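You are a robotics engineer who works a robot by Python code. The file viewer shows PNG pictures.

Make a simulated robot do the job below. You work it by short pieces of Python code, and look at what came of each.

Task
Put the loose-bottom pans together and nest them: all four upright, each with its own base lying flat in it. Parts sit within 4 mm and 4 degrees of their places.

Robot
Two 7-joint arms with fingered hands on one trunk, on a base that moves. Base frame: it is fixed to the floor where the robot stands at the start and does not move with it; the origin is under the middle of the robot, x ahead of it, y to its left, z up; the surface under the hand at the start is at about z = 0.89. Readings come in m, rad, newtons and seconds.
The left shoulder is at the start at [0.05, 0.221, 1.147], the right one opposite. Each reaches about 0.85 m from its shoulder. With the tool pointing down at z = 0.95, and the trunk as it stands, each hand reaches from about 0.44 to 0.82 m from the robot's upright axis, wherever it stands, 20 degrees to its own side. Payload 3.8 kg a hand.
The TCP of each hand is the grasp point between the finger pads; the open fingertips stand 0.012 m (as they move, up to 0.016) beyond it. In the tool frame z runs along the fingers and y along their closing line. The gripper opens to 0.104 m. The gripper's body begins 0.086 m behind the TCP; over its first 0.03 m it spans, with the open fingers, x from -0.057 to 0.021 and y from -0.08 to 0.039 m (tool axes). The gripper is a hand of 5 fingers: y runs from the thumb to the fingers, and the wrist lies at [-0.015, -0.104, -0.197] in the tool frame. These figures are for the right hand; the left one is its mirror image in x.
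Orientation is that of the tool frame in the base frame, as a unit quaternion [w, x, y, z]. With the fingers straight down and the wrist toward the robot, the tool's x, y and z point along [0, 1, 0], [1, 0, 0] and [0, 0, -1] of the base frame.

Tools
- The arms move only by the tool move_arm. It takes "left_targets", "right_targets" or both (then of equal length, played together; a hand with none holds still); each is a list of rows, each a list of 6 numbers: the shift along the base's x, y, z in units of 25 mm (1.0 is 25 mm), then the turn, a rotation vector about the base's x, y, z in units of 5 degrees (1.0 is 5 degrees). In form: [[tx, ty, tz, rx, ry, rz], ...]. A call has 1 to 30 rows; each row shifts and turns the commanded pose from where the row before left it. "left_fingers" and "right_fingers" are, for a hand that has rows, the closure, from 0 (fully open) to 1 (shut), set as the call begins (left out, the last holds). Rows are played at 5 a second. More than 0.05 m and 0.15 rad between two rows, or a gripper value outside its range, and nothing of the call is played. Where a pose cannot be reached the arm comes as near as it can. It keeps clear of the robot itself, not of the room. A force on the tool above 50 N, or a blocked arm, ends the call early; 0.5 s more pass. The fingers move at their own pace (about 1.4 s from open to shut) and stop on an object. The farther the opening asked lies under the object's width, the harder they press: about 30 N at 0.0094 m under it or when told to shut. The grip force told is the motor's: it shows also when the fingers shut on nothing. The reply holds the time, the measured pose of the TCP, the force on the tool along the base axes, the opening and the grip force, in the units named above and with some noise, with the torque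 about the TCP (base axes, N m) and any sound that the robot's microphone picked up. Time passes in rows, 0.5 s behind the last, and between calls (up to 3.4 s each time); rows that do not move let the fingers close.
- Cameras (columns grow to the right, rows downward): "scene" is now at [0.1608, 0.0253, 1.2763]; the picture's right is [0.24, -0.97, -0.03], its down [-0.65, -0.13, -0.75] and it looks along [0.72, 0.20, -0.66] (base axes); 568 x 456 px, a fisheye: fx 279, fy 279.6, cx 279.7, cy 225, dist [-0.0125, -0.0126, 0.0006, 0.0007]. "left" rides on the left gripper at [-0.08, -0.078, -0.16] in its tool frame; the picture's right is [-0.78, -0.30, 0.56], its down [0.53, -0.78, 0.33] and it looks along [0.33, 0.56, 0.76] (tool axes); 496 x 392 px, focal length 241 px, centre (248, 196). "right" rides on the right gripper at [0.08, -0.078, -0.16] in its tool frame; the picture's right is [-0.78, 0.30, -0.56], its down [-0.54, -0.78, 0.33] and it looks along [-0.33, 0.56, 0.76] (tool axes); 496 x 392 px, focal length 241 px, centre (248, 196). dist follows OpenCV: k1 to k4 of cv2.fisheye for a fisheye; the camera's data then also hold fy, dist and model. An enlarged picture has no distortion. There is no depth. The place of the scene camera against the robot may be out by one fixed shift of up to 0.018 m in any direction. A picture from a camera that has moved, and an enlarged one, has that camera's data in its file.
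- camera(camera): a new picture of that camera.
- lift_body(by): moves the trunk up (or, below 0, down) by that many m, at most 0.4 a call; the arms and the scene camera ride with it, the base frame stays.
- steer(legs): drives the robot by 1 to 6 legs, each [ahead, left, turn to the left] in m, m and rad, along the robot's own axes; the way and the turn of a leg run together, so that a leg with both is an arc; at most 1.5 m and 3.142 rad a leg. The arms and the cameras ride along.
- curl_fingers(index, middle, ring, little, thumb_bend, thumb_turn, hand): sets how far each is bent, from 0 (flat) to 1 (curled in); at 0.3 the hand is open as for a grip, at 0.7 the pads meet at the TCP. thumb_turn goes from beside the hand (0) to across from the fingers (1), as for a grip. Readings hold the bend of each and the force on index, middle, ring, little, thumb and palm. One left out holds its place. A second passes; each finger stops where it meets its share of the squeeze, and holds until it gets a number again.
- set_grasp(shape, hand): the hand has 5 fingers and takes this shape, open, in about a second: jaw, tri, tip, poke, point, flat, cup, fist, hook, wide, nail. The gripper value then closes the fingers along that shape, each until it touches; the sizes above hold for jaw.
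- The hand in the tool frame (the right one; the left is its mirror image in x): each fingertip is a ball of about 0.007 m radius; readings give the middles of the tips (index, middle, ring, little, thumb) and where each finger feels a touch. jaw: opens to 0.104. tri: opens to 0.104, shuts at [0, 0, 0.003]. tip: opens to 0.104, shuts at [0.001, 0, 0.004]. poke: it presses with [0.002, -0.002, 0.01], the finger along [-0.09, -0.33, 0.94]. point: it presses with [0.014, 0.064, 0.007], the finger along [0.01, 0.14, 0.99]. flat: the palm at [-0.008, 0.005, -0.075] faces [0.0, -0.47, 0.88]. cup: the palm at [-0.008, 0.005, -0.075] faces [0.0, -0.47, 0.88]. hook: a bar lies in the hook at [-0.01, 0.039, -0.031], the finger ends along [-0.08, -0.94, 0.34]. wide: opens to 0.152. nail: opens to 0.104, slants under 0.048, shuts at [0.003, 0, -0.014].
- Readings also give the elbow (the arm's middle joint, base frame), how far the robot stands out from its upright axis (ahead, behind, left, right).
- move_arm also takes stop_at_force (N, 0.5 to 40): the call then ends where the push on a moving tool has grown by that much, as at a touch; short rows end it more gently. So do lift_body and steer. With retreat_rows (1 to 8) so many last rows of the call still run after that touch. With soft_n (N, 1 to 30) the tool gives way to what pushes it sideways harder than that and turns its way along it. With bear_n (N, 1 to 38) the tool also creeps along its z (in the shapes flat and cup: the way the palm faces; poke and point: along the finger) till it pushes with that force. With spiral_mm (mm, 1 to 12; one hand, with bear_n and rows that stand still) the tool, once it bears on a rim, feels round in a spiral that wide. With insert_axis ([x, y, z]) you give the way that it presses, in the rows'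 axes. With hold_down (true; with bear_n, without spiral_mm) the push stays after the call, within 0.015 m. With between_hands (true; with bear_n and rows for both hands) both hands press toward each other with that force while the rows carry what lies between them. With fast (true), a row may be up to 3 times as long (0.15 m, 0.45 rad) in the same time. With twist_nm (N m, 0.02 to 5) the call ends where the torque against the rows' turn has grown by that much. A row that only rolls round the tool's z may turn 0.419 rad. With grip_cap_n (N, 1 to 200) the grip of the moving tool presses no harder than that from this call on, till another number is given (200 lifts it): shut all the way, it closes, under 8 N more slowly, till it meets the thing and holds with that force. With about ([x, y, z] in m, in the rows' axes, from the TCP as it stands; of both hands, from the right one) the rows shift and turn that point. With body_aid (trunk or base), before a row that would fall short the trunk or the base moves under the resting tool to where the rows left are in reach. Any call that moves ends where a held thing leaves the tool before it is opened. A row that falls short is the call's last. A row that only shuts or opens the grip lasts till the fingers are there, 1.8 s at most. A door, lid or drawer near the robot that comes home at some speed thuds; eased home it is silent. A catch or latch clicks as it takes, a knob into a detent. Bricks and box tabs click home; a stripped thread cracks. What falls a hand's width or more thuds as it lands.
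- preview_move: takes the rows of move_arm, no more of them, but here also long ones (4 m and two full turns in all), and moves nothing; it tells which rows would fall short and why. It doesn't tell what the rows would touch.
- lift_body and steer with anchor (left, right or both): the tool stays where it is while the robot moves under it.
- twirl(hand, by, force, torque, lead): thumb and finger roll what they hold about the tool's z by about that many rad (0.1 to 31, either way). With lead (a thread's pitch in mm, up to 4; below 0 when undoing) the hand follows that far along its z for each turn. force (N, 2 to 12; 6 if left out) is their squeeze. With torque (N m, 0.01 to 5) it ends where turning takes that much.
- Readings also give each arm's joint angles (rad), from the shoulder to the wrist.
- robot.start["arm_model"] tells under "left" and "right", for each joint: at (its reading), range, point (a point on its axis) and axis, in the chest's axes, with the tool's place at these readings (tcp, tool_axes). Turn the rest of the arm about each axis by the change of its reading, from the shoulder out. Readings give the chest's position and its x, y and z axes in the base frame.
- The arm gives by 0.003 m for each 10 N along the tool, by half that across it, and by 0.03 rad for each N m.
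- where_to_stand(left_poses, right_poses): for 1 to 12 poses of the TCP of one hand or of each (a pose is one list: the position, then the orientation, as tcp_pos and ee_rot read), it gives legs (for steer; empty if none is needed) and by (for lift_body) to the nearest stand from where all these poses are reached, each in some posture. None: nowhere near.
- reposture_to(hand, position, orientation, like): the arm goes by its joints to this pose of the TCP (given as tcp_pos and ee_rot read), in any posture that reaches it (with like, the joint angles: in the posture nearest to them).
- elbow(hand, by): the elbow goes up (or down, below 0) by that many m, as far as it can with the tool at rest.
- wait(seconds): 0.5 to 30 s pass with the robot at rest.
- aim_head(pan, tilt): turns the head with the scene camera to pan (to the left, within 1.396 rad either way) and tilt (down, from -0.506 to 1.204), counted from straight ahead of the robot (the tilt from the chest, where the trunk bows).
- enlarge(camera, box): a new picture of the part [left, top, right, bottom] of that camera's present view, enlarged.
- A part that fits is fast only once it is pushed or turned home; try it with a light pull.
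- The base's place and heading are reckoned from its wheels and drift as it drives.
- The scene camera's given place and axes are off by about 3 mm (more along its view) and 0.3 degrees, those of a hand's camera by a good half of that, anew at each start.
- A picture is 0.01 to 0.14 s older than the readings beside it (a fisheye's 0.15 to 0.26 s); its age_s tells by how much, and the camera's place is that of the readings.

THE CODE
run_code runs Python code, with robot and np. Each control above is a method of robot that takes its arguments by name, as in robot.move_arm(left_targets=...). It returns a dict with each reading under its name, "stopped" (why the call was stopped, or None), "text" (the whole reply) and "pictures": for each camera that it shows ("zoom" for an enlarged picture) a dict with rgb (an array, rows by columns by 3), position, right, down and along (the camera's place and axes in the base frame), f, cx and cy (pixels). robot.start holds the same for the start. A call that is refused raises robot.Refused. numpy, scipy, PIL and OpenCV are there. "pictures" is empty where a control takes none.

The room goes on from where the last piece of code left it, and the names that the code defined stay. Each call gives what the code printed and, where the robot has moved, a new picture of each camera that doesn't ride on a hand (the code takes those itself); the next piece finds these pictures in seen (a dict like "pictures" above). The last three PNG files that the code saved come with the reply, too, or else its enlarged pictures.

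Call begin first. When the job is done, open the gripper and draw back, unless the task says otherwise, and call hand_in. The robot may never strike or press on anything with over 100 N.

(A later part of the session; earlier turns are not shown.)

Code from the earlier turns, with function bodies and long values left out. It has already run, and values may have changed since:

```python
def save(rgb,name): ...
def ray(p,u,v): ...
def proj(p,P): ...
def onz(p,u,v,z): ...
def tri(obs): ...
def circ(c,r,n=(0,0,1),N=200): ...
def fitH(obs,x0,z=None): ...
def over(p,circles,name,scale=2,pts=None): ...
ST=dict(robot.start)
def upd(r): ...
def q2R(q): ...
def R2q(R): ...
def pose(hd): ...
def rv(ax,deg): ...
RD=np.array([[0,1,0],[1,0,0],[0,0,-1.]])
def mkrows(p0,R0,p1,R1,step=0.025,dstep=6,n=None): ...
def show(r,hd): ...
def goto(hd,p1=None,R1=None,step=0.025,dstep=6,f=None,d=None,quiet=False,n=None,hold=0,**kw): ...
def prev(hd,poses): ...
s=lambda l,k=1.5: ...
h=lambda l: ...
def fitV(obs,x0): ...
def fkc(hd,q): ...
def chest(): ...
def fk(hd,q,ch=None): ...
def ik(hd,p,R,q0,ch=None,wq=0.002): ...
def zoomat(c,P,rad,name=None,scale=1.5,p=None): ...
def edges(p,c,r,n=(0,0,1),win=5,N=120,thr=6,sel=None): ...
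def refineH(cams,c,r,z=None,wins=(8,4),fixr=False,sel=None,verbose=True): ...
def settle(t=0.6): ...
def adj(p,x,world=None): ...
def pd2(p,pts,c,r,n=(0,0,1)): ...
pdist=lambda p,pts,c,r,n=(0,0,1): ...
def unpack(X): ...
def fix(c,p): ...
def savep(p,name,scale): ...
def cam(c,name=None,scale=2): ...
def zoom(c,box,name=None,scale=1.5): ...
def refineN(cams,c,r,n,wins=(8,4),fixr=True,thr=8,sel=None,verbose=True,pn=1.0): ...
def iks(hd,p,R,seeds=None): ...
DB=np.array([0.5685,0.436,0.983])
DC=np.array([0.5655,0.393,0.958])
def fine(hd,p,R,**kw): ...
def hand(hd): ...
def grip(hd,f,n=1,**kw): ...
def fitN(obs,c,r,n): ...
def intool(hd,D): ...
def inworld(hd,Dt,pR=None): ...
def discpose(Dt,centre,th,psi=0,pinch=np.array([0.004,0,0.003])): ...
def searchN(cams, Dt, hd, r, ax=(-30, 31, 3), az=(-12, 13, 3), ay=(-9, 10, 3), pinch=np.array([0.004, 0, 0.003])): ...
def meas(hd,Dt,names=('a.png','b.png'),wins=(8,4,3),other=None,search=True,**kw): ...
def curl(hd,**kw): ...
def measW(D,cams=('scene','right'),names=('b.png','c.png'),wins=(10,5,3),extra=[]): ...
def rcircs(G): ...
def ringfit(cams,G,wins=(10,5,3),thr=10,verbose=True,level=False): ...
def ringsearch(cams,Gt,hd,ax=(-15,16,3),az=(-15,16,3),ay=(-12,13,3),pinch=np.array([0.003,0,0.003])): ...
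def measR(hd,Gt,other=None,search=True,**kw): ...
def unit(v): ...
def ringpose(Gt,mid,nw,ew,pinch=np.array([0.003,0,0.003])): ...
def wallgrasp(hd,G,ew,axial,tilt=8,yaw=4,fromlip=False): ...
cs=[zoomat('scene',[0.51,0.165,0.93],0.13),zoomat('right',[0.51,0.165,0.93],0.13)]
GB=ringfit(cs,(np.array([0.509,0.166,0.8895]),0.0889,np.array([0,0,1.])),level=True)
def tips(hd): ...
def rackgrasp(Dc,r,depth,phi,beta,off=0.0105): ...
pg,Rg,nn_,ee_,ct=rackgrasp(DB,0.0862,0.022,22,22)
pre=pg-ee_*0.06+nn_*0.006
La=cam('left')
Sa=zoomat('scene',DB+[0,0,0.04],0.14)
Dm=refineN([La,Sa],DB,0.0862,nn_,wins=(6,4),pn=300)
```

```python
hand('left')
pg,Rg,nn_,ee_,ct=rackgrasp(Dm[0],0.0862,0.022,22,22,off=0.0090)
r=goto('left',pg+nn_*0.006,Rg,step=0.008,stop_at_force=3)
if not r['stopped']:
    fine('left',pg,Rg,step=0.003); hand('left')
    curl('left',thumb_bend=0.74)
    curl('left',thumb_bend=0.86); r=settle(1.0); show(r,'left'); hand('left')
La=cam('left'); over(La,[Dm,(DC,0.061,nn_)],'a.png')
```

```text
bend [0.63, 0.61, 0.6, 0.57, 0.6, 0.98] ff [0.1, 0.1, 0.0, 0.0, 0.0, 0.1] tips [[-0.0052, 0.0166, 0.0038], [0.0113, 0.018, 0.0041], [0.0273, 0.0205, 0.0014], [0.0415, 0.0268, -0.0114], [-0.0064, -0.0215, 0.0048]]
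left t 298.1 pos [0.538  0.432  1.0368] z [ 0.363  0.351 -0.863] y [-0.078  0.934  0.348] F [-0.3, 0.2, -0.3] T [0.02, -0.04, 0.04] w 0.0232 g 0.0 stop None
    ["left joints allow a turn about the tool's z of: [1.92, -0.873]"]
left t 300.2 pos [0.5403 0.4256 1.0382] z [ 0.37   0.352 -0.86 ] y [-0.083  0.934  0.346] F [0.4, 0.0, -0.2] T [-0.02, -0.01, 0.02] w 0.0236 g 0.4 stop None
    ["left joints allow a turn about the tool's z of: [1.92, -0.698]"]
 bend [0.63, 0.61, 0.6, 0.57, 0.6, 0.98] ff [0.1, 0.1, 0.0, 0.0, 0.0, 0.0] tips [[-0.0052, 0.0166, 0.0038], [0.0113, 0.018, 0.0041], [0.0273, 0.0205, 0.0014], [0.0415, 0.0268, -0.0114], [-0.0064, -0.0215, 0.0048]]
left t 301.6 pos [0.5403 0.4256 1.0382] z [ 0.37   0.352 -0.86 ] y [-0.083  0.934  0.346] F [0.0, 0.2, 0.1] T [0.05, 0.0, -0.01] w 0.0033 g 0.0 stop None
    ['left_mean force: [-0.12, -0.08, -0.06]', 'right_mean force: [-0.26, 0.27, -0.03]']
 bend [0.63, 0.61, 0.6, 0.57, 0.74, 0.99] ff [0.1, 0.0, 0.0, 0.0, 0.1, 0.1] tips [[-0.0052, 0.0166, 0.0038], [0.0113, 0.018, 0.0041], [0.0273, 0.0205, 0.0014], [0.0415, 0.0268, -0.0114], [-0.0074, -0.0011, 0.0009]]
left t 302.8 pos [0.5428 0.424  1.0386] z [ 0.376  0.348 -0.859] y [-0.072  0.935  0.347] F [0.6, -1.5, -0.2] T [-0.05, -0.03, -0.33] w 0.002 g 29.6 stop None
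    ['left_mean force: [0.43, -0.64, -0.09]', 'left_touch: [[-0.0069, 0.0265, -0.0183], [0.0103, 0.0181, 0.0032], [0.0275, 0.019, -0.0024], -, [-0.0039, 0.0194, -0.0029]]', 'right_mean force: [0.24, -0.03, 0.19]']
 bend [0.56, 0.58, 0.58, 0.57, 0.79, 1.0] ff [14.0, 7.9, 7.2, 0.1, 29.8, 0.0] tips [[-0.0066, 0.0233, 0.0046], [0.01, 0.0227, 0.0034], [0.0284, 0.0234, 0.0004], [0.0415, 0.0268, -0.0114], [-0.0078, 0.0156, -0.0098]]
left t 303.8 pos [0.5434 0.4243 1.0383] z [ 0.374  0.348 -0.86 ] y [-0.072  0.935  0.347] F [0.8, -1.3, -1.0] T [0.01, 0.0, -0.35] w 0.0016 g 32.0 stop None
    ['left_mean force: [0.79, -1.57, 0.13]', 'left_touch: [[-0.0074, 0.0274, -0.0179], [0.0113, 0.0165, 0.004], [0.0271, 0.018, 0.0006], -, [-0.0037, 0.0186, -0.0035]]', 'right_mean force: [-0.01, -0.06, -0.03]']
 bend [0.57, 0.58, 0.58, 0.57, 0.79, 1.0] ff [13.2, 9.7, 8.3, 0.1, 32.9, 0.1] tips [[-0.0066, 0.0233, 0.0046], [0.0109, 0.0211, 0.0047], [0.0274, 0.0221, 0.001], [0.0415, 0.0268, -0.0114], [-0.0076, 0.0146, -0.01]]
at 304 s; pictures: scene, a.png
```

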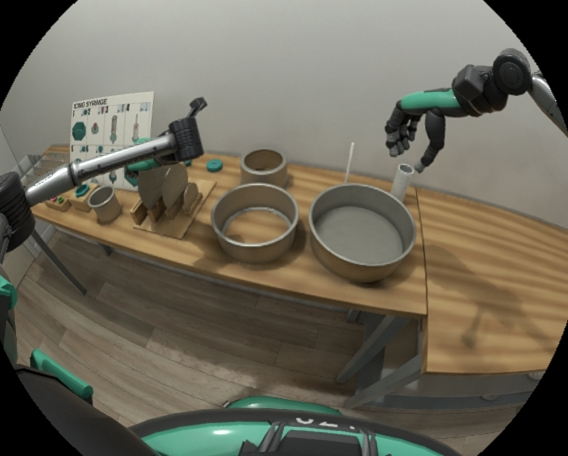

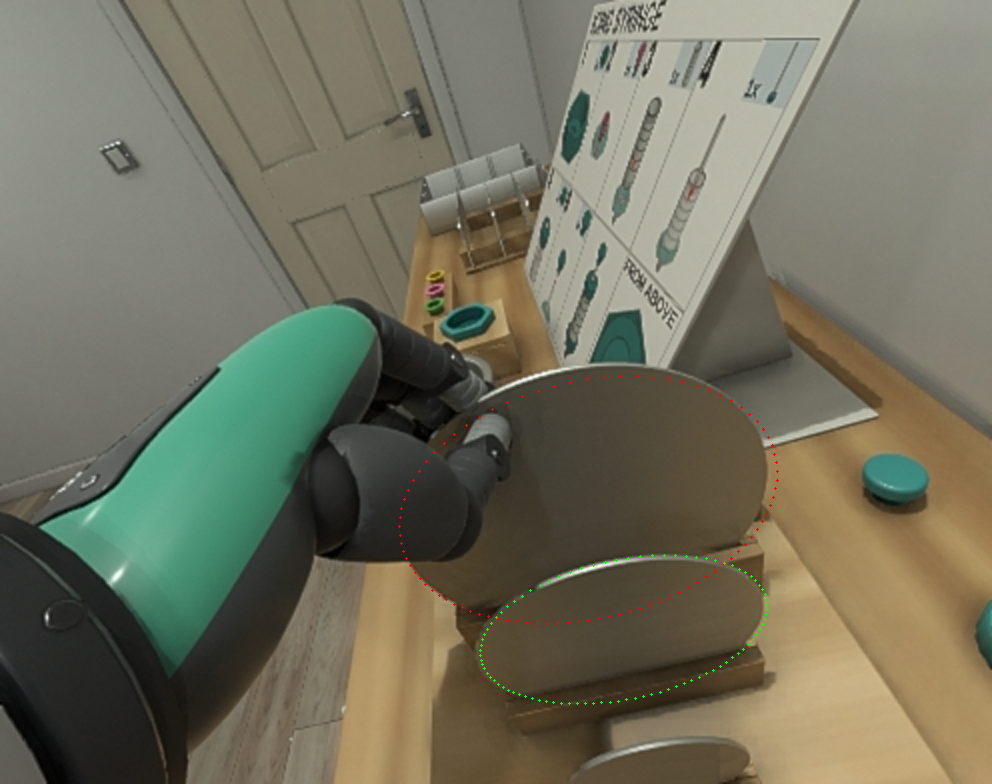

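```python
curl('left',thumb_bend=0.66)
fine('left',pg+ee_*0.007,Rg,step=0.003)
curl('left',index=0.655,middle=0.61,ring=0.59,thumb_bend=0.81); r=settle(1.0); show(r,'left'); hand('left')
La=cam('left'); over(La,[Dm,(DC,0.061,nn_)],'a.png')
```

```text
left t 304.9 pos [0.5411 0.4247 1.0384] z [ 0.372  0.351 -0.859] y [-0.082  0.934  0.347] F [0.0, 0.0, 0.6] T [0.02, -0.02, 0.02] w 0.0197 g 0.0 stop None
    ['left_mean force: [0.25, -0.23, -0.07]', 'right_mean force: [0.13, 0.06, 0.13]']
 bend [0.57, 0.6, 0.6, 0.57, 0.66, 1.0] ff [0.0, 0.0, 0.0, 0.0, 0.0, 0.1] tips [[-0.0062, 0.0224, 0.0046], [0.0115, 0.0199, 0.0039], [0.028, 0.02, -0.0005], [0.0415, 0.0268, -0.0114], [-0.0023, -0.012, 0.0033]]
left t 307.0 pos [0.5436 0.4253 1.0319] z [ 0.37   0.352 -0.86 ] y [-0.081  0.934  0.347] F [0.3, 0.1, 0.5] T [-0.02, 0.01, -0.01] w 0.0209 g 0.1 stop None
    ["left joints allow a turn about the tool's z of: [1.92, -0.873]"]
left t 308.7 pos [0.5441 0.4253 1.0304] z [ 0.371  0.345 -0.862] y [-0.078  0.937  0.342] F [0.4, -1.9, 0.6] T [-0.24, 0.0, -0.09] w 0.0 g 19.3 stop None
    ['left_mean force: [0.21, -0.83, 0.16]', 'left_touch: [[-0.0089, 0.0266, -0.0275], [0.0108, 0.0146, 0.0031], [0.0286, 0.017, -0.0024], -, [-0.0038, 0.0143, -0.0037]]', 'right_mean force: [-0.13, 0.18, 0.07]']
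 bend [0.6, 0.6, 0.59, 0.57, 0.8, 1.0] ff [16.0, 2.2, 0.5, 0.3, 20.3, 0.1] tips [[-0.0072, 0.0188, 0.0049], [0.0114, 0.0201, 0.0047], [0.0285, 0.0225, 0.0], [0.0415, 0.0268, -0.0114], [-0.0046, 0.0111, -0.0054]]
left t 309.7 pos [0.5436 0.4249 1.0317] z [ 0.37   0.348 -0.861] y [-0.081  0.936  0.343] F [0.8, -0.7, -0.3] T [-0.11, 0.01, -0.04] w 0.0 g 16.3 stop None
    ['left_mean force: [0.75, -0.89, 0.12]', 'left_touch: [[-0.0092, 0.0262, -0.0258], [0.0099, 0.0139, 0.0015], -, -, [-0.0052, 0.0148, -0.0022]]', 'right_mean force: [0.23, -0.08, 0.0]']
 bend [0.61, 0.61, 0.59, 0.57, 0.78, 1.0] ff [13.5, 2.4, 0.1, 0.1, 17.4, 0.1] tips [[-0.0071, 0.0181, 0.0047], [0.0103, 0.0186, 0.003], [0.0285, 0.0225, 0.0], [0.0415, 0.0268, -0.0114], [-0.0039, 0.0087, -0.0049]]
at 310 s; pictures: scene, a.png
```

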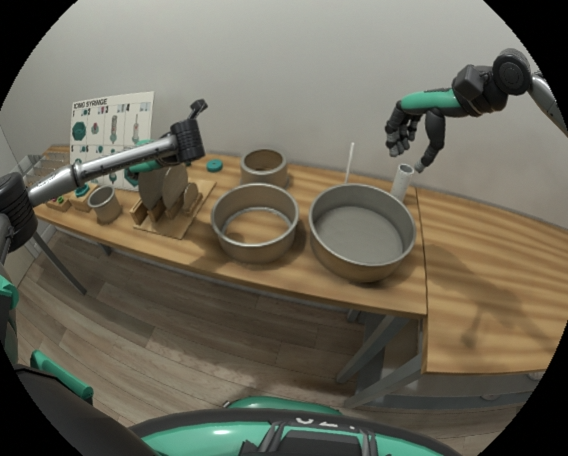

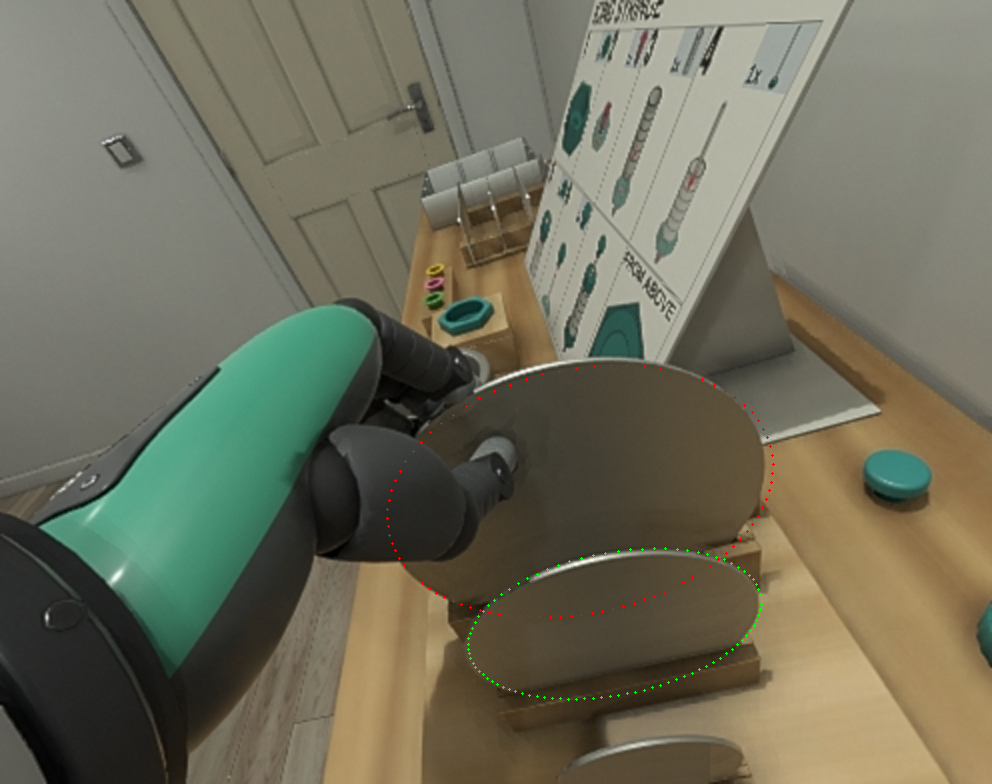

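```python
Dt=intool('left',Dm); p,R=pose('left')
r=goto('left',p+[0,0.002,0.02],R,step=0.005,stop_at_force=8,hold=2); hand('left')
r=goto('left',p+[0,0.003,0.06],R,step=0.008,stop_at_force=8,hold=2); hand('left')
r=goto('left',p+[-0.02,0.003,0.16],R,step=0.015,hold=2); hand('left')
Dt,D,cs=meas('left',Dt,ax=(-9,10,3),az=(-12,13,3),ay=(-24,25,3),pinch=ct)
```

```text
left t 311.3 pos [0.5434 0.4283 1.0518] z [ 0.368  0.344 -0.864] y [-0.082  0.937  0.339] F [0.1, -2.0, -1.3] T [-0.23, 0.03, -0.04] w 0.0 g 19.7 stop None
    ['left_mean force: [-0.09, -1.75, -1.83]', 'left_touch: [[-0.0079, 0.0264, -0.0274], [0.0101, 0.0145, 0.0007], -, -, [-0.0016, 0.0147, -0.0042]]', 'right_mean force: [-0.15, 0.0, -0.06]', "left joints allow a turn about the tool's z of: [5.061, -0.873]"]
 bend [0.6, 0.61, 0.59, 0.57, 0.76, 1.0] ff [15.6, 2.7, 0.1, 0.0, 20.1, 0.0] tips [[-0.0063, 0.0189, 0.0057], [0.0103, 0.0186, 0.003], [0.0285, 0.0225, 0.0], [0.0415, 0.0268, -0.0114], [-0.0034, 0.0102, -0.0066]]
left t 313.5 pos [0.5432 0.4282 1.0929] z [ 0.37   0.352 -0.86 ] y [-0.083  0.934  0.346] F [-0.2, 0.4, -1.1] T [-0.03, 0.03, 0.02] w 0.0 g 19.2 stop None
    ['left_mean force: [-0.38, -0.43, -1.11]', 'left_touch: [[-0.0069, 0.0146, 0.0035], [0.0116, 0.0158, 0.0029], [0.0264, 0.0165, -0.0017], -, [-0.0016, 0.0159, -0.005]]', 'right_mean force: [-0.37, -0.02, 0.04]', "left joints allow a turn about the tool's z of: [5.061, -0.698]"]
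 bend [0.6, 0.6, 0.6, 0.57, 0.77, 1.0] ff [13.0, 4.6, 1.2, 0.0, 18.6, 0.0] tips [[-0.0063, 0.0189, 0.0057], [0.0113, 0.0193, 0.0048], [0.0269, 0.0207, 0.0001], [0.0417, 0.0256, -0.012], [-0.0027, 0.0103, -0.0069]]
left t 315.6 pos [0.5248 0.4279 1.1918] z [ 0.37   0.35  -0.861] y [-0.083  0.935  0.344] F [0.4, 0.3, -1.0] T [0.0, 0.01, 0.0] w 0.0 g 18.2 stop None
    ['left_mean force: [0.1, 0.26, -1.12]', 'left_touch: [[-0.0075, 0.0144, 0.0033], [0.011, 0.0146, 0.0032], [0.0262, 0.0155, -0.0024], -, [-0.0017, 0.0156, -0.0047]]', 'right_mean force: [0.15, 0.05, -0.3]', "left joints allow a turn about the tool's z of: [4.887, -0.873]"]
 bend [0.6, 0.6, 0.6, 0.57, 0.77, 1.0] ff [12.8, 4.4, 1.2, 0.1, 18.5, 0.1] tips [[-0.0065, 0.0196, 0.0053], [0.0113, 0.0193, 0.0048], [0.0269, 0.0207, 0.0001], [0.0417, 0.0256, -0.012], [-0.0027, 0.0103, -0.0069]]
[(552, -3, 3, 9), (525, -3, 6, 12), (501, -3, 3, 12)]
[0.5411 0.4433 1.1436 0.0862] [0.0101 0.9996 0.0279] n [95, 100] inl 0.71
tool [ 0.0037 -0.0035  0.0529] [0.0386 0.9428 0.3311] tilt 88.4
at 316 s; pictures: scene, a.png, b.png
```

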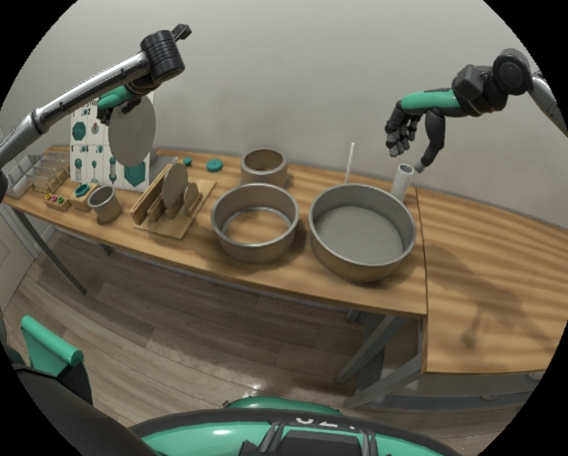

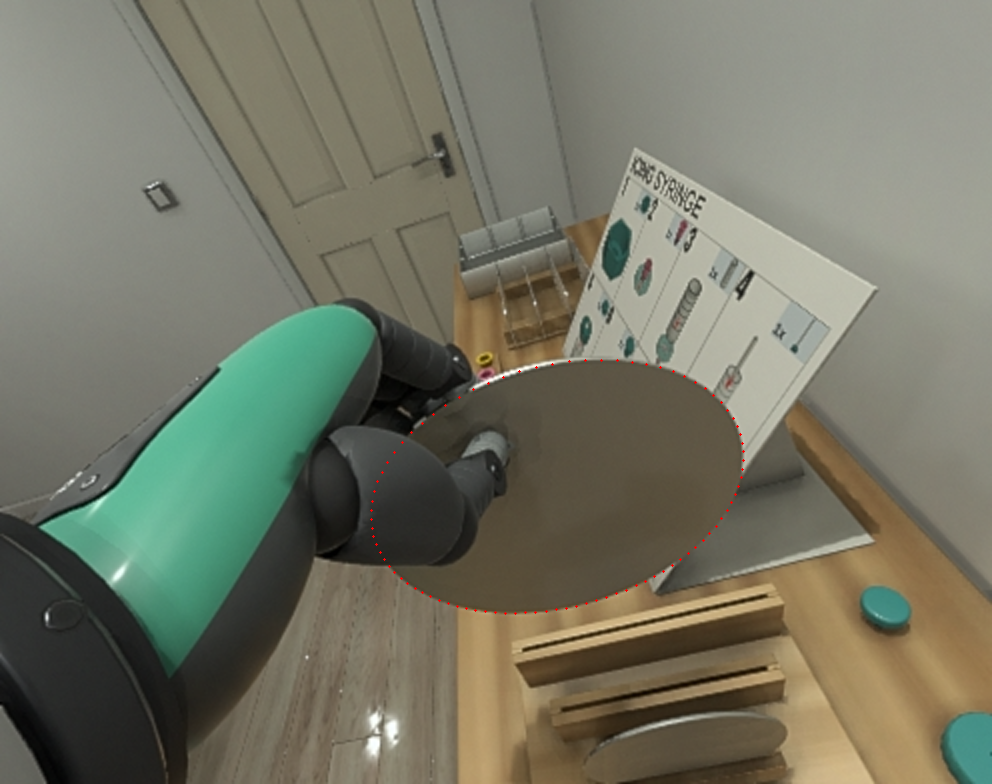

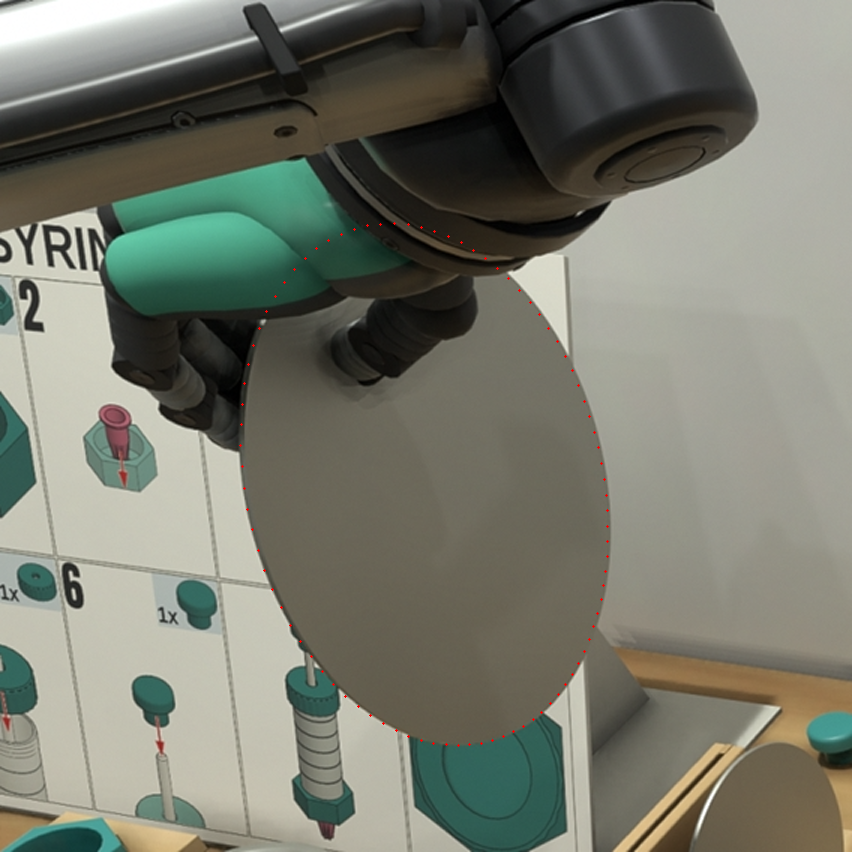

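```python
Bc=GB[0].copy(); pin=np.array([0.0,0.014,0.0])
P1=discpose(Dt,[0.52,0.27,1.14],60,pinch=pin); P2=discpose(Dt,[Bc[0],Bc[1]-0.003,1.04],35,pinch=pin); P3=discpose(Dt,[Bc[0],Bc[1]-0.01,0.942],30,pinch=pin)
goto('right',[0.47,-0.09,1.13],rv('z',45)@RD,quiet=True)
pr_=prev('left',[P1,P2,P3])
if 'every row' in pr_['text']:
    goto('left',*P1,step=0.02,dstep=3); fine('left',*P2,step=0.015,dstep=3); hand('left'); print(ST['left_joint angles'])
    Dt,D,cs=meas('left',Dt,other='right',ax=(-21,4,3),az=(-6,7,3),ay=(-6,7,3),pinch=pin)
```

```text
6 every row is in reach
left fingertips at the last pose, as now bent (base frame): [[0.517, 0.205, 0.963], [0.499, 0.203, 0.962], [0.483, 0.207, 0.964], [0.467, 0.219, 0.969], [0.511, 0.205, 0.977]]
left t 320.2 pos [0.5225 0.2817 1.1921] z [ 0.075 -0.189 -0.979] y [ 0.015  0.982 -0.189] F [-0.1, 0.4, -0.8] T [0.05, -0.02, 0.02] w 0.0 g 18.0 stop None
    ['left_touch: [[-0.0067, 0.016, 0.004], [0.011, 0.0148, 0.0023], [0.0256, 0.0165, -0.0023], -, [-0.0019, 0.0162, -0.0051]]', "left joints allow a turn about the tool's z of: [3.84, -1.222]"]
left t 323.8 pos [0.5112 0.196  1.0803] z [ 0.07  -0.584 -0.809] y [ 0.018  0.811 -0.584] F [-0.2, 0.2, -0.9] T [0.01, -0.02, 0.0] w 0.0 g 18.0 stop None
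    ['left_touch: [[-0.0063, 0.0155, 0.0036], [0.0113, 0.0149, 0.003], [0.0255, 0.0156, -0.0019], -, [-0.0019, 0.0154, -0.0051]]', "left joints allow a turn about the tool's z of: [1.745, -1.396]"]
 bend [0.59, 0.6, 0.6, 0.57, 0.78, 1.0] ff [12.8, 4.7, 1.1, 0.1, 17.5, 0.1] tips [[-0.0065, 0.0196, 0.0053], [0.0115, 0.0202, 0.0053], [0.0269, 0.0207, 0.0001], [0.0417, 0.0256, -0.012], [-0.0022, 0.0121, -0.0071]]
[1.777, 0.899, -1.714, 1.669, 1.614, -1.52, 2.36]
[(896, -3, -3, 0), (881, 0, 0, 0), (877, 0, -3, 0)]
[0.5118 0.1643 1.0396 0.0862] [-0.0259  0.5995 -0.7999] n [66, 102, 90] inl 0.77
tool [ 0.003  -0.002   0.0515] [0.0641 0.9533 0.2953] tilt 36.9
at 325 s; pictures: scene, a.png, b.png, c.png
```

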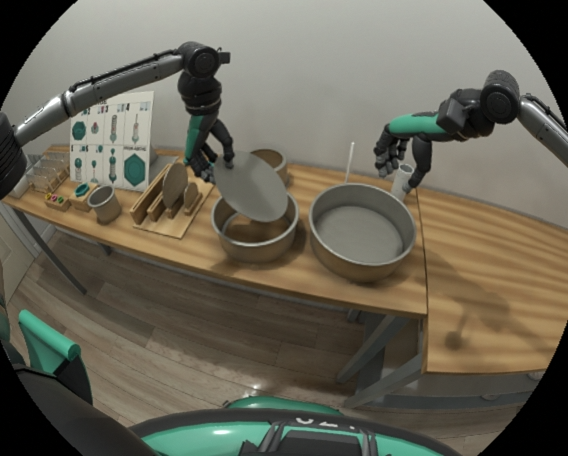

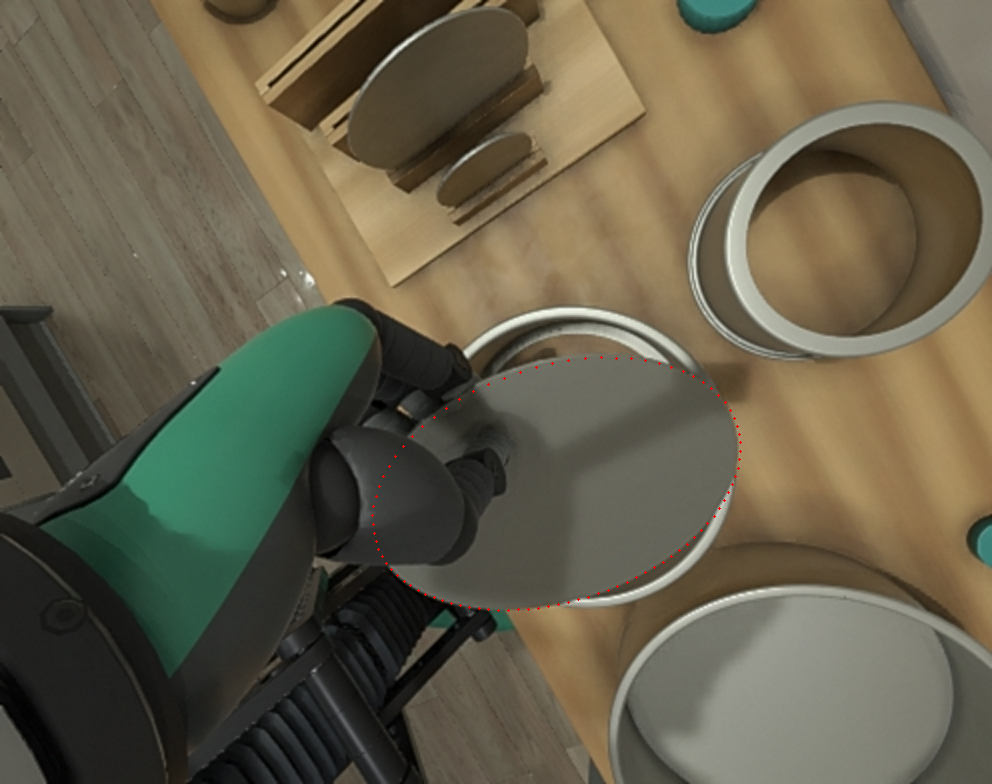

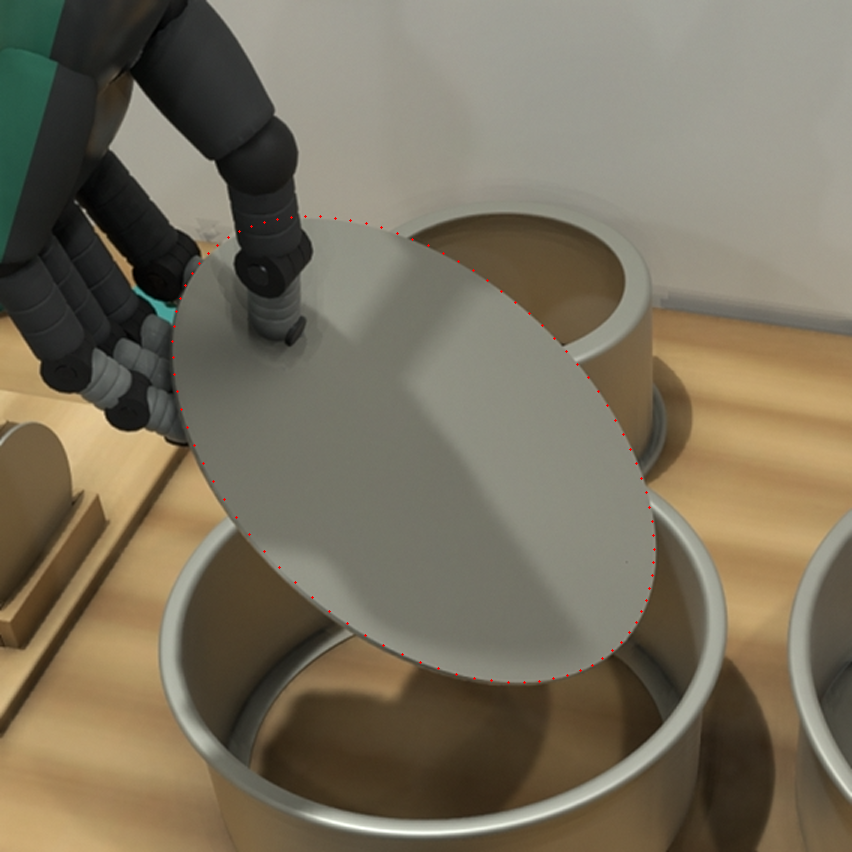

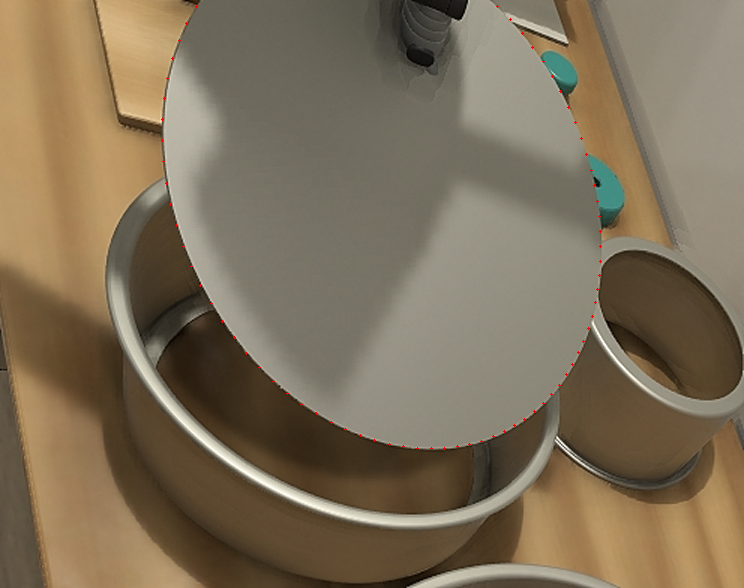

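```python
r=fine('left',*discpose(Dt,[Bc[0],Bc[1]-0.003,0.99],34,pinch=pin),step=0.008,dstep=1,stop_at_force=3)
Dt,D,cs=meas('left',Dt,other='right',search=False,names=None)
r=fine('left',*discpose(Dt,[Bc[0],Bc[1]-0.004,0.955],34,pinch=pin),step=0.004,dstep=1,stop_at_force=3)
if not r['stopped']: r=fine('left',*discpose(Dt,[Bc[0],Bc[1]-0.0115,0.947],34,pinch=pin),step=0.002,dstep=1,stop_at_force=3)
if not r['stopped']: r=fine('left',*discpose(Dt,[Bc[0],Bc[1]-0.0115,0.9405],34,pinch=pin),step=0.002,dstep=1,stop_at_force=2.5)
hand('left')
Dt,D,cs=meas('left',Dt,other='right',search=False)
xb=refineH(cs[1:],[Bc[0],Bc[1],0.9648],0.0961,fixr=True)
```

```text
left t 328.5 pos [0.5114 0.1949 1.0291] z [ 0.071 -0.627 -0.776] y [ 0.044  0.779 -0.625] F [-0.2, 0.2, -0.6] T [0.04, 0.0, 0.01] w 0.0 g 18.1 stop None
    ['left_touch: [[-0.0069, 0.0157, 0.0035], [0.0115, 0.0148, 0.0034], [0.0257, 0.0151, -0.0016], -, [-0.0021, 0.0161, -0.0048]]', "left joints allow a turn about the tool's z of: [1.571, -1.571]"]
[0.5134 0.1611 0.9896 0.0862] [-0.004   0.5484 -0.8362] n [83, 110, 112] inl 0.73
tool [ 0.0016 -0.0016  0.052 ] [0.068  0.9499 0.305 ] tilt 33.3
left t 332.9 pos [0.5082 0.1955 0.9965] z [ 0.043 -0.619 -0.784] y [ 0.059  0.785 -0.616] F [0.1, 0.2, -0.6] T [0.06, -0.04, 0.01] w 0.0001 g 18.4 stop None
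    ['left_touch: [[-0.0071, 0.0161, 0.0038], [0.0109, 0.0151, 0.0031], [0.0258, 0.016, -0.0019], -, [-0.0017, 0.0171, -0.0048]]', "left joints allow a turn about the tool's z of: [1.396, -1.396]"]
left t 336.4 pos [0.5085 0.1859 0.9867] z [ 0.052 -0.617 -0.785] y [ 0.056  0.787 -0.614] F [0.0, 0.6, -0.3] T [0.07, 0.01, 0.0] w 0.0 g 18.5 stop None
    ['left_touch: [[-0.0069, 0.0159, 0.0032], [0.0106, 0.0147, 0.0029], [0.0252, 0.0152, -0.0014], -, [-0.0015, 0.0173, -0.0044]]', "left joints allow a turn about the tool's z of: [1.571, -1.396]"]
left t 339.2 pos [0.51   0.1885 0.9801] z [ 0.05  -0.617 -0.785] y [ 0.064  0.787 -0.614] F [0.6, -1.2, -0.3] T [-0.03, -0.04, -0.04] w 0.0 g 18.5 stop None
    ['left_touch: [[-0.0073, 0.0158, 0.0034], [0.0105, 0.0149, 0.0027], [0.0259, 0.0159, -0.0019], -, [-0.0018, 0.0167, -0.0049]]', "left joints allow a turn about the tool's z of: [1.396, -1.396]"]
 bend [0.59, 0.6, 0.6, 0.57, 0.78, 1.0] ff [13.3, 4.5, 0.9, 0.1, 18.3, 0.0] tips [[-0.0065, 0.0196, 0.0053], [0.0115, 0.0202, 0.0053], [0.0269, 0.0207, 0.0001], [0.0417, 0.0256, -0.012], [-0.0032, 0.0121, -0.0066]]
[0.5099 0.1539 0.9416 0.0862] [ 0.0042  0.5562 -0.831 ] n [65, 74, 70] inl 0.76
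tool [ 0.0025 -0.0037  0.0517] [0.0718 0.9482 0.3096] tilt 33.8
[0.5109 0.1634 0.9654 0.0961] n [97, 113] inl 0.75
at 340 s; pictures: scene, a.png, b.png, c.png
```

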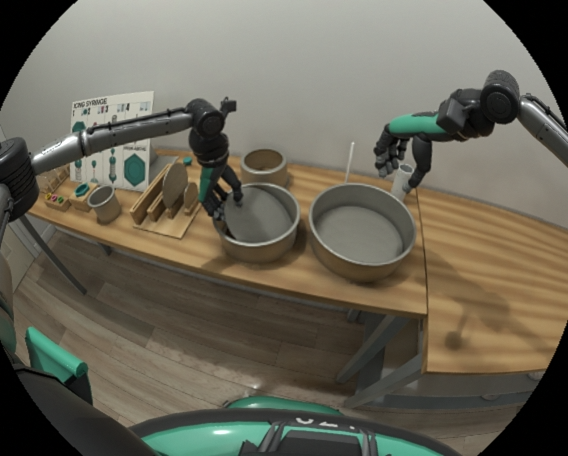

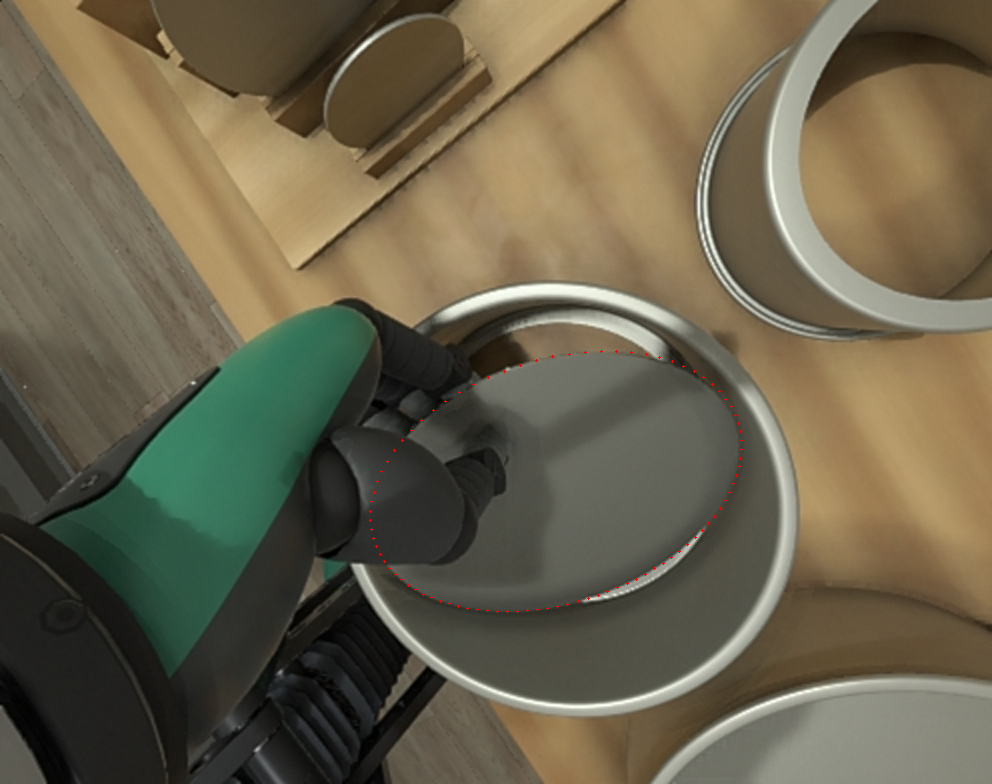

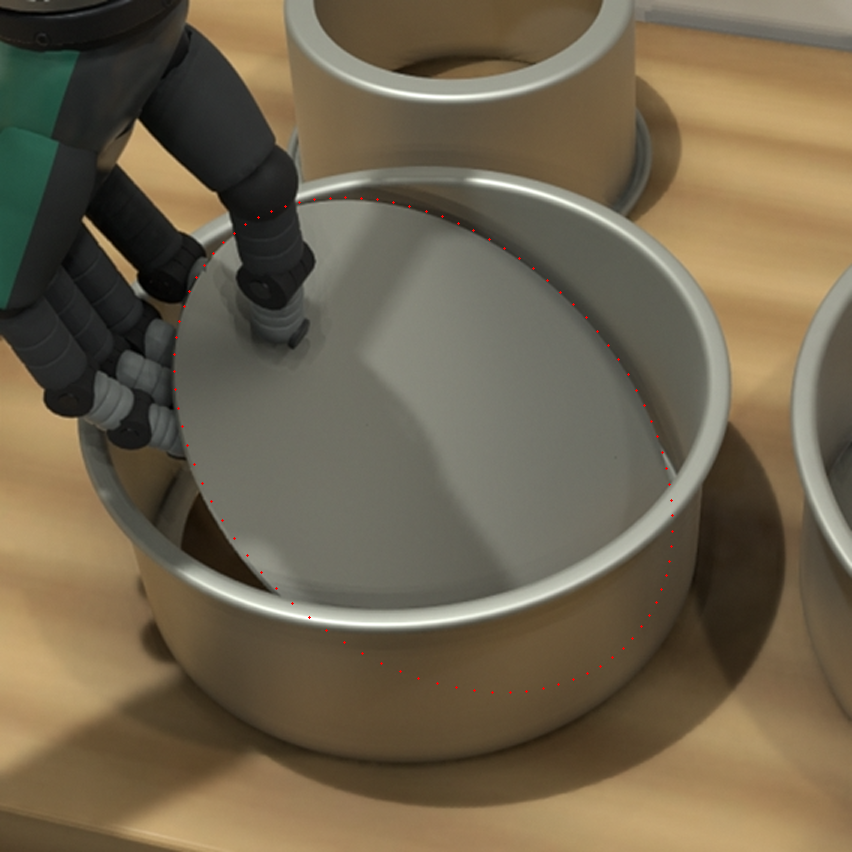

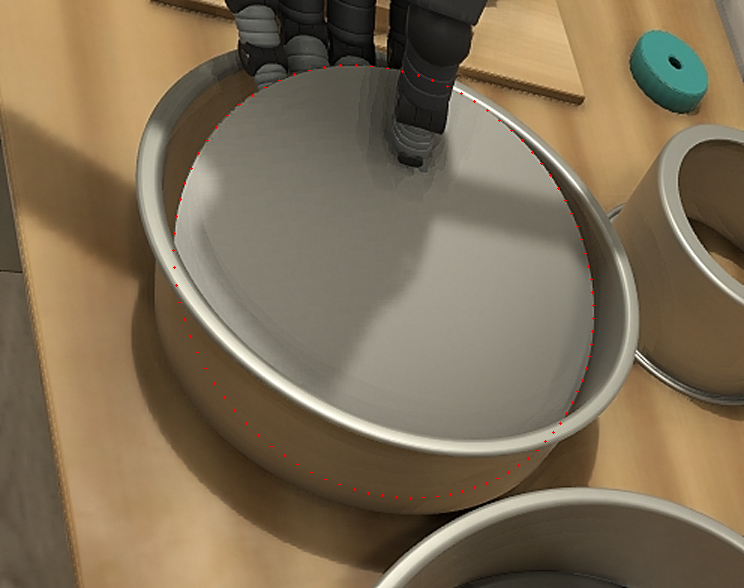

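```python
goto('left',d=[0,-0.002,0],step=0.001,hold=2)
curl('left',thumb_bend=0.55)
D,cs=measW(D)
r=goto('left',d=[0,0.018,0.005],step=0.003,hold=2)
D,cs=measW(D)
xb=refineH(cs,xb[:3],0.0961,fixr=True)
```

```text
left t 341.4 pos [0.5093 0.1867 0.9815] z [ 0.05  -0.617 -0.785] y [ 0.064  0.787 -0.614] F [0.5, -0.8, -0.9] T [-0.04, -0.03, 0.04] w 0.0 g 18.5 stop None
    ['left_mean force: [0.46, 0.19, -1.05]', 'left_touch: [[-0.0072, 0.0158, 0.0035], [0.011, 0.0149, 0.0021], [0.0251, 0.0159, -0.0019], -, [-0.0022, 0.0175, -0.0054]]', 'right_mean force: [-0.33, 0.06, 0.21]', "left joints allow a turn about the tool's z of: [1.396, -1.396]"]
left t 342.7 pos [0.5093 0.1869 0.9816] z [ 0.05  -0.617 -0.785] y [ 0.064  0.787 -0.614] F [0.2, 0.3, -0.7] T [0.02, -0.02, 0.03] w 0.0287 g 0.5 stop None
    ['left_mean force: [0.05, 0.26, -0.57]', 'left_touch: [-, [0.0108, 0.0125, 0.0028], -, -, -]', 'right_mean force: [0.06, 0.04, 0.06]']
 bend [0.59, 0.6, 0.59, 0.57, 0.55, 1.0] ff [0.2, 0.4, 0.0, 0.0, 0.0, 0.1] tips [[-0.0068, 0.0206, 0.0049], [0.0115, 0.0202, 0.0053], [0.0279, 0.0229, 0.0002], [0.0417, 0.0256, -0.012], [0.003, -0.0221, 0.0009]]
[0.5097 0.1527 0.9421 0.0862] [ 0.0296  0.5778 -0.8156] n [67, 72] inl 0.85
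tilt 35.4 low [0.5061 0.0825 0.8922]
left t 345.2 pos [0.5093 0.2036 0.9858] z [ 0.047 -0.617 -0.785] y [ 0.065  0.787 -0.614] F [-0.3, -0.2, -0.6] T [-0.02, 0.0, -0.01] w 0.0287 g 0.5 stop None
    ['left_mean force: [-0.32, 0.18, -0.46]', 'left_touch: [[-0.008, 0.0143, 0.0026], -, -, -, -]', 'right_mean force: [0.58, 0.24, 0.84]', "left joints allow a turn about the tool's z of: [1.396, -1.571]"]
[0.5102 0.1546 0.9389 0.0862] [-0.0405  0.5317 -0.8459] n [77, 69] inl 0.9
tilt 32.2 low [0.5158 0.0819 0.8929]
[0.51   0.1629 0.9654 0.0961] n [104, 117] inl 0.76
at 346 s; pictures: scene, b.png, c.png
```

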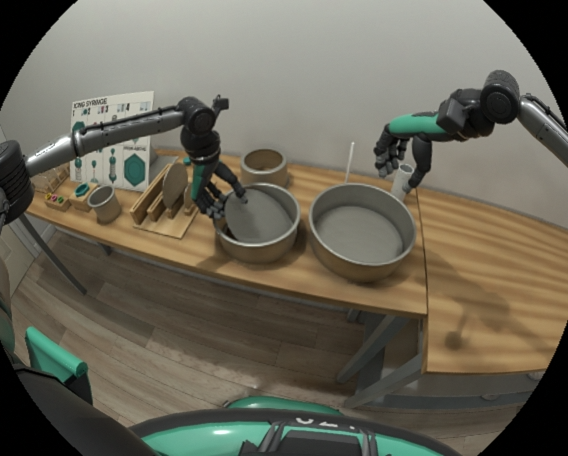

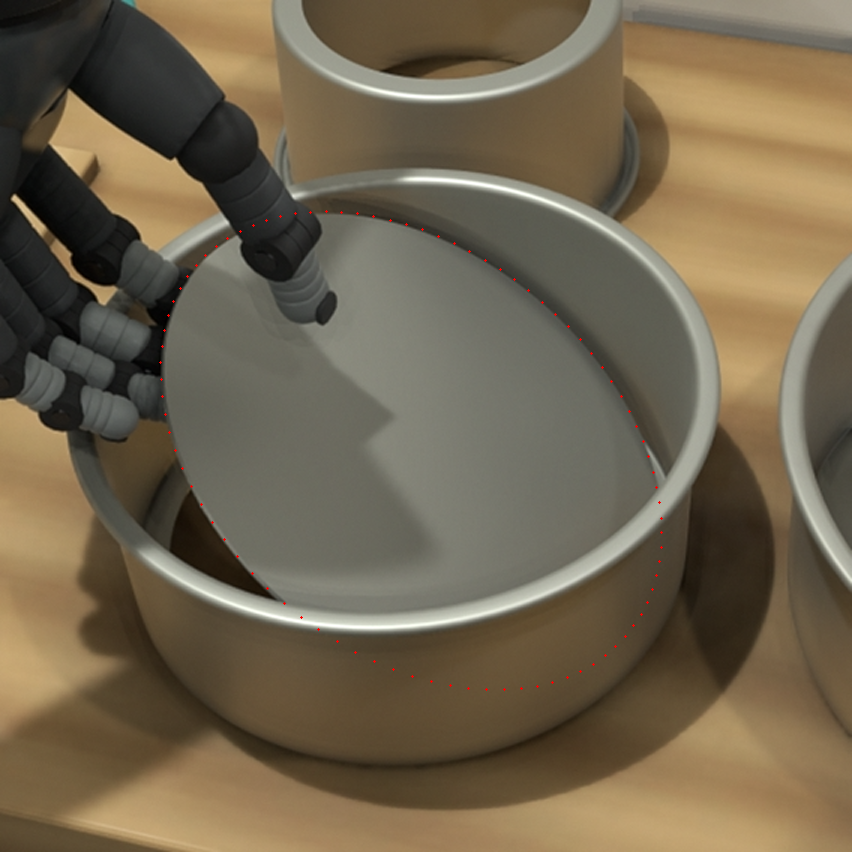

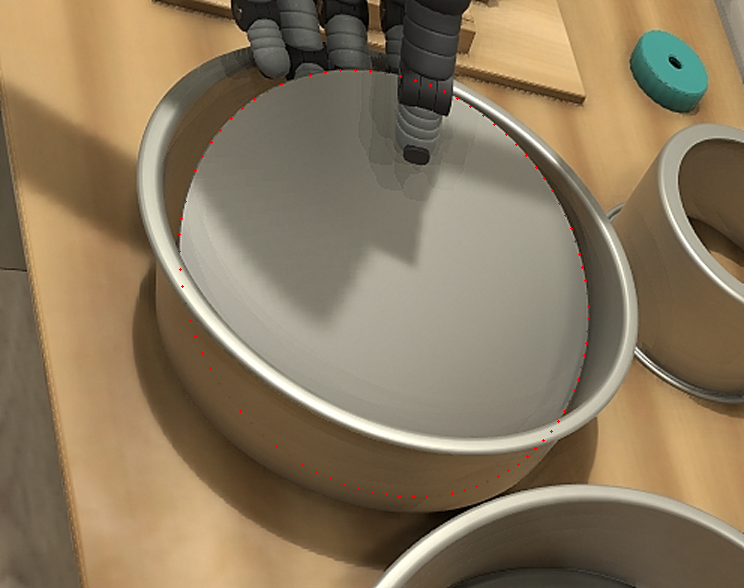

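```python
r=goto('left',d=[0,0.024,0.010],step=0.005,hold=2)
r=goto('left',d=[0,0.01,0.09],step=0.02)
goto('left',[0.47,0.30,1.18],rv('z',-45)@RD); settle(1.0)
a=zoomat('scene',Bc+[0,0,0.04],0.12); b=zoomat('left',Bc+[0,0,0.04],0.12)
xb=refineH([a,b],xb[:3],0.0961,fixr=True); Bc=np.array([xb[0],xb[1],0.8895])
for p_,nm,sc in((a,'a.png',1.5),(b,'b.png',2)): over(p_,[([Bc[0],Bc[1],0.893],0.0862),([Bc[0],Bc[1],0.9648],0.0961)],nm,sc)
```

```text
left t 347.6 pos [0.5081 0.2274 0.9945] z [ 0.05  -0.617 -0.785] y [ 0.064  0.787 -0.614] F [1.7, -0.1, -0.1] T [-0.03, 0.02, -0.03] w 0.0329 g 0.1 stop None
    ['left_mean force: [-0.25, 0.26, -0.19]', 'right_mean force: [0.4, 0.19, -0.14]', "left joints allow a turn about the tool's z of: [1.396, -1.571]"]
left t 349.0 pos [0.5091 0.239  1.0857] z [ 0.051 -0.616 -0.786] y [ 0.062  0.788 -0.613] F [-1.0, 0.4, -0.1] T [0.02, 0.0, -0.01] w 0.0333 g 0.1 stop None
    ["left joints allow a turn about the tool's z of: [1.571, -1.396]"]
left t 354.0 pos [0.4689 0.3002 1.1792] z [ 0.004  0.006 -1.   ] y [ 0.704 -0.71  -0.001] F [0.3, -0.1, -0.2] T [-0.03, 0.01, 0.03] w 0.0333 g 0.0 stop None
    ["left joints allow a turn about the tool's z of: [2.443, -3.316]"]
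[0.5106 0.1633 0.9631 0.0961] n [120, 120] inl 0.74
at 355 s; pictures: scene, a.png, b.png
```

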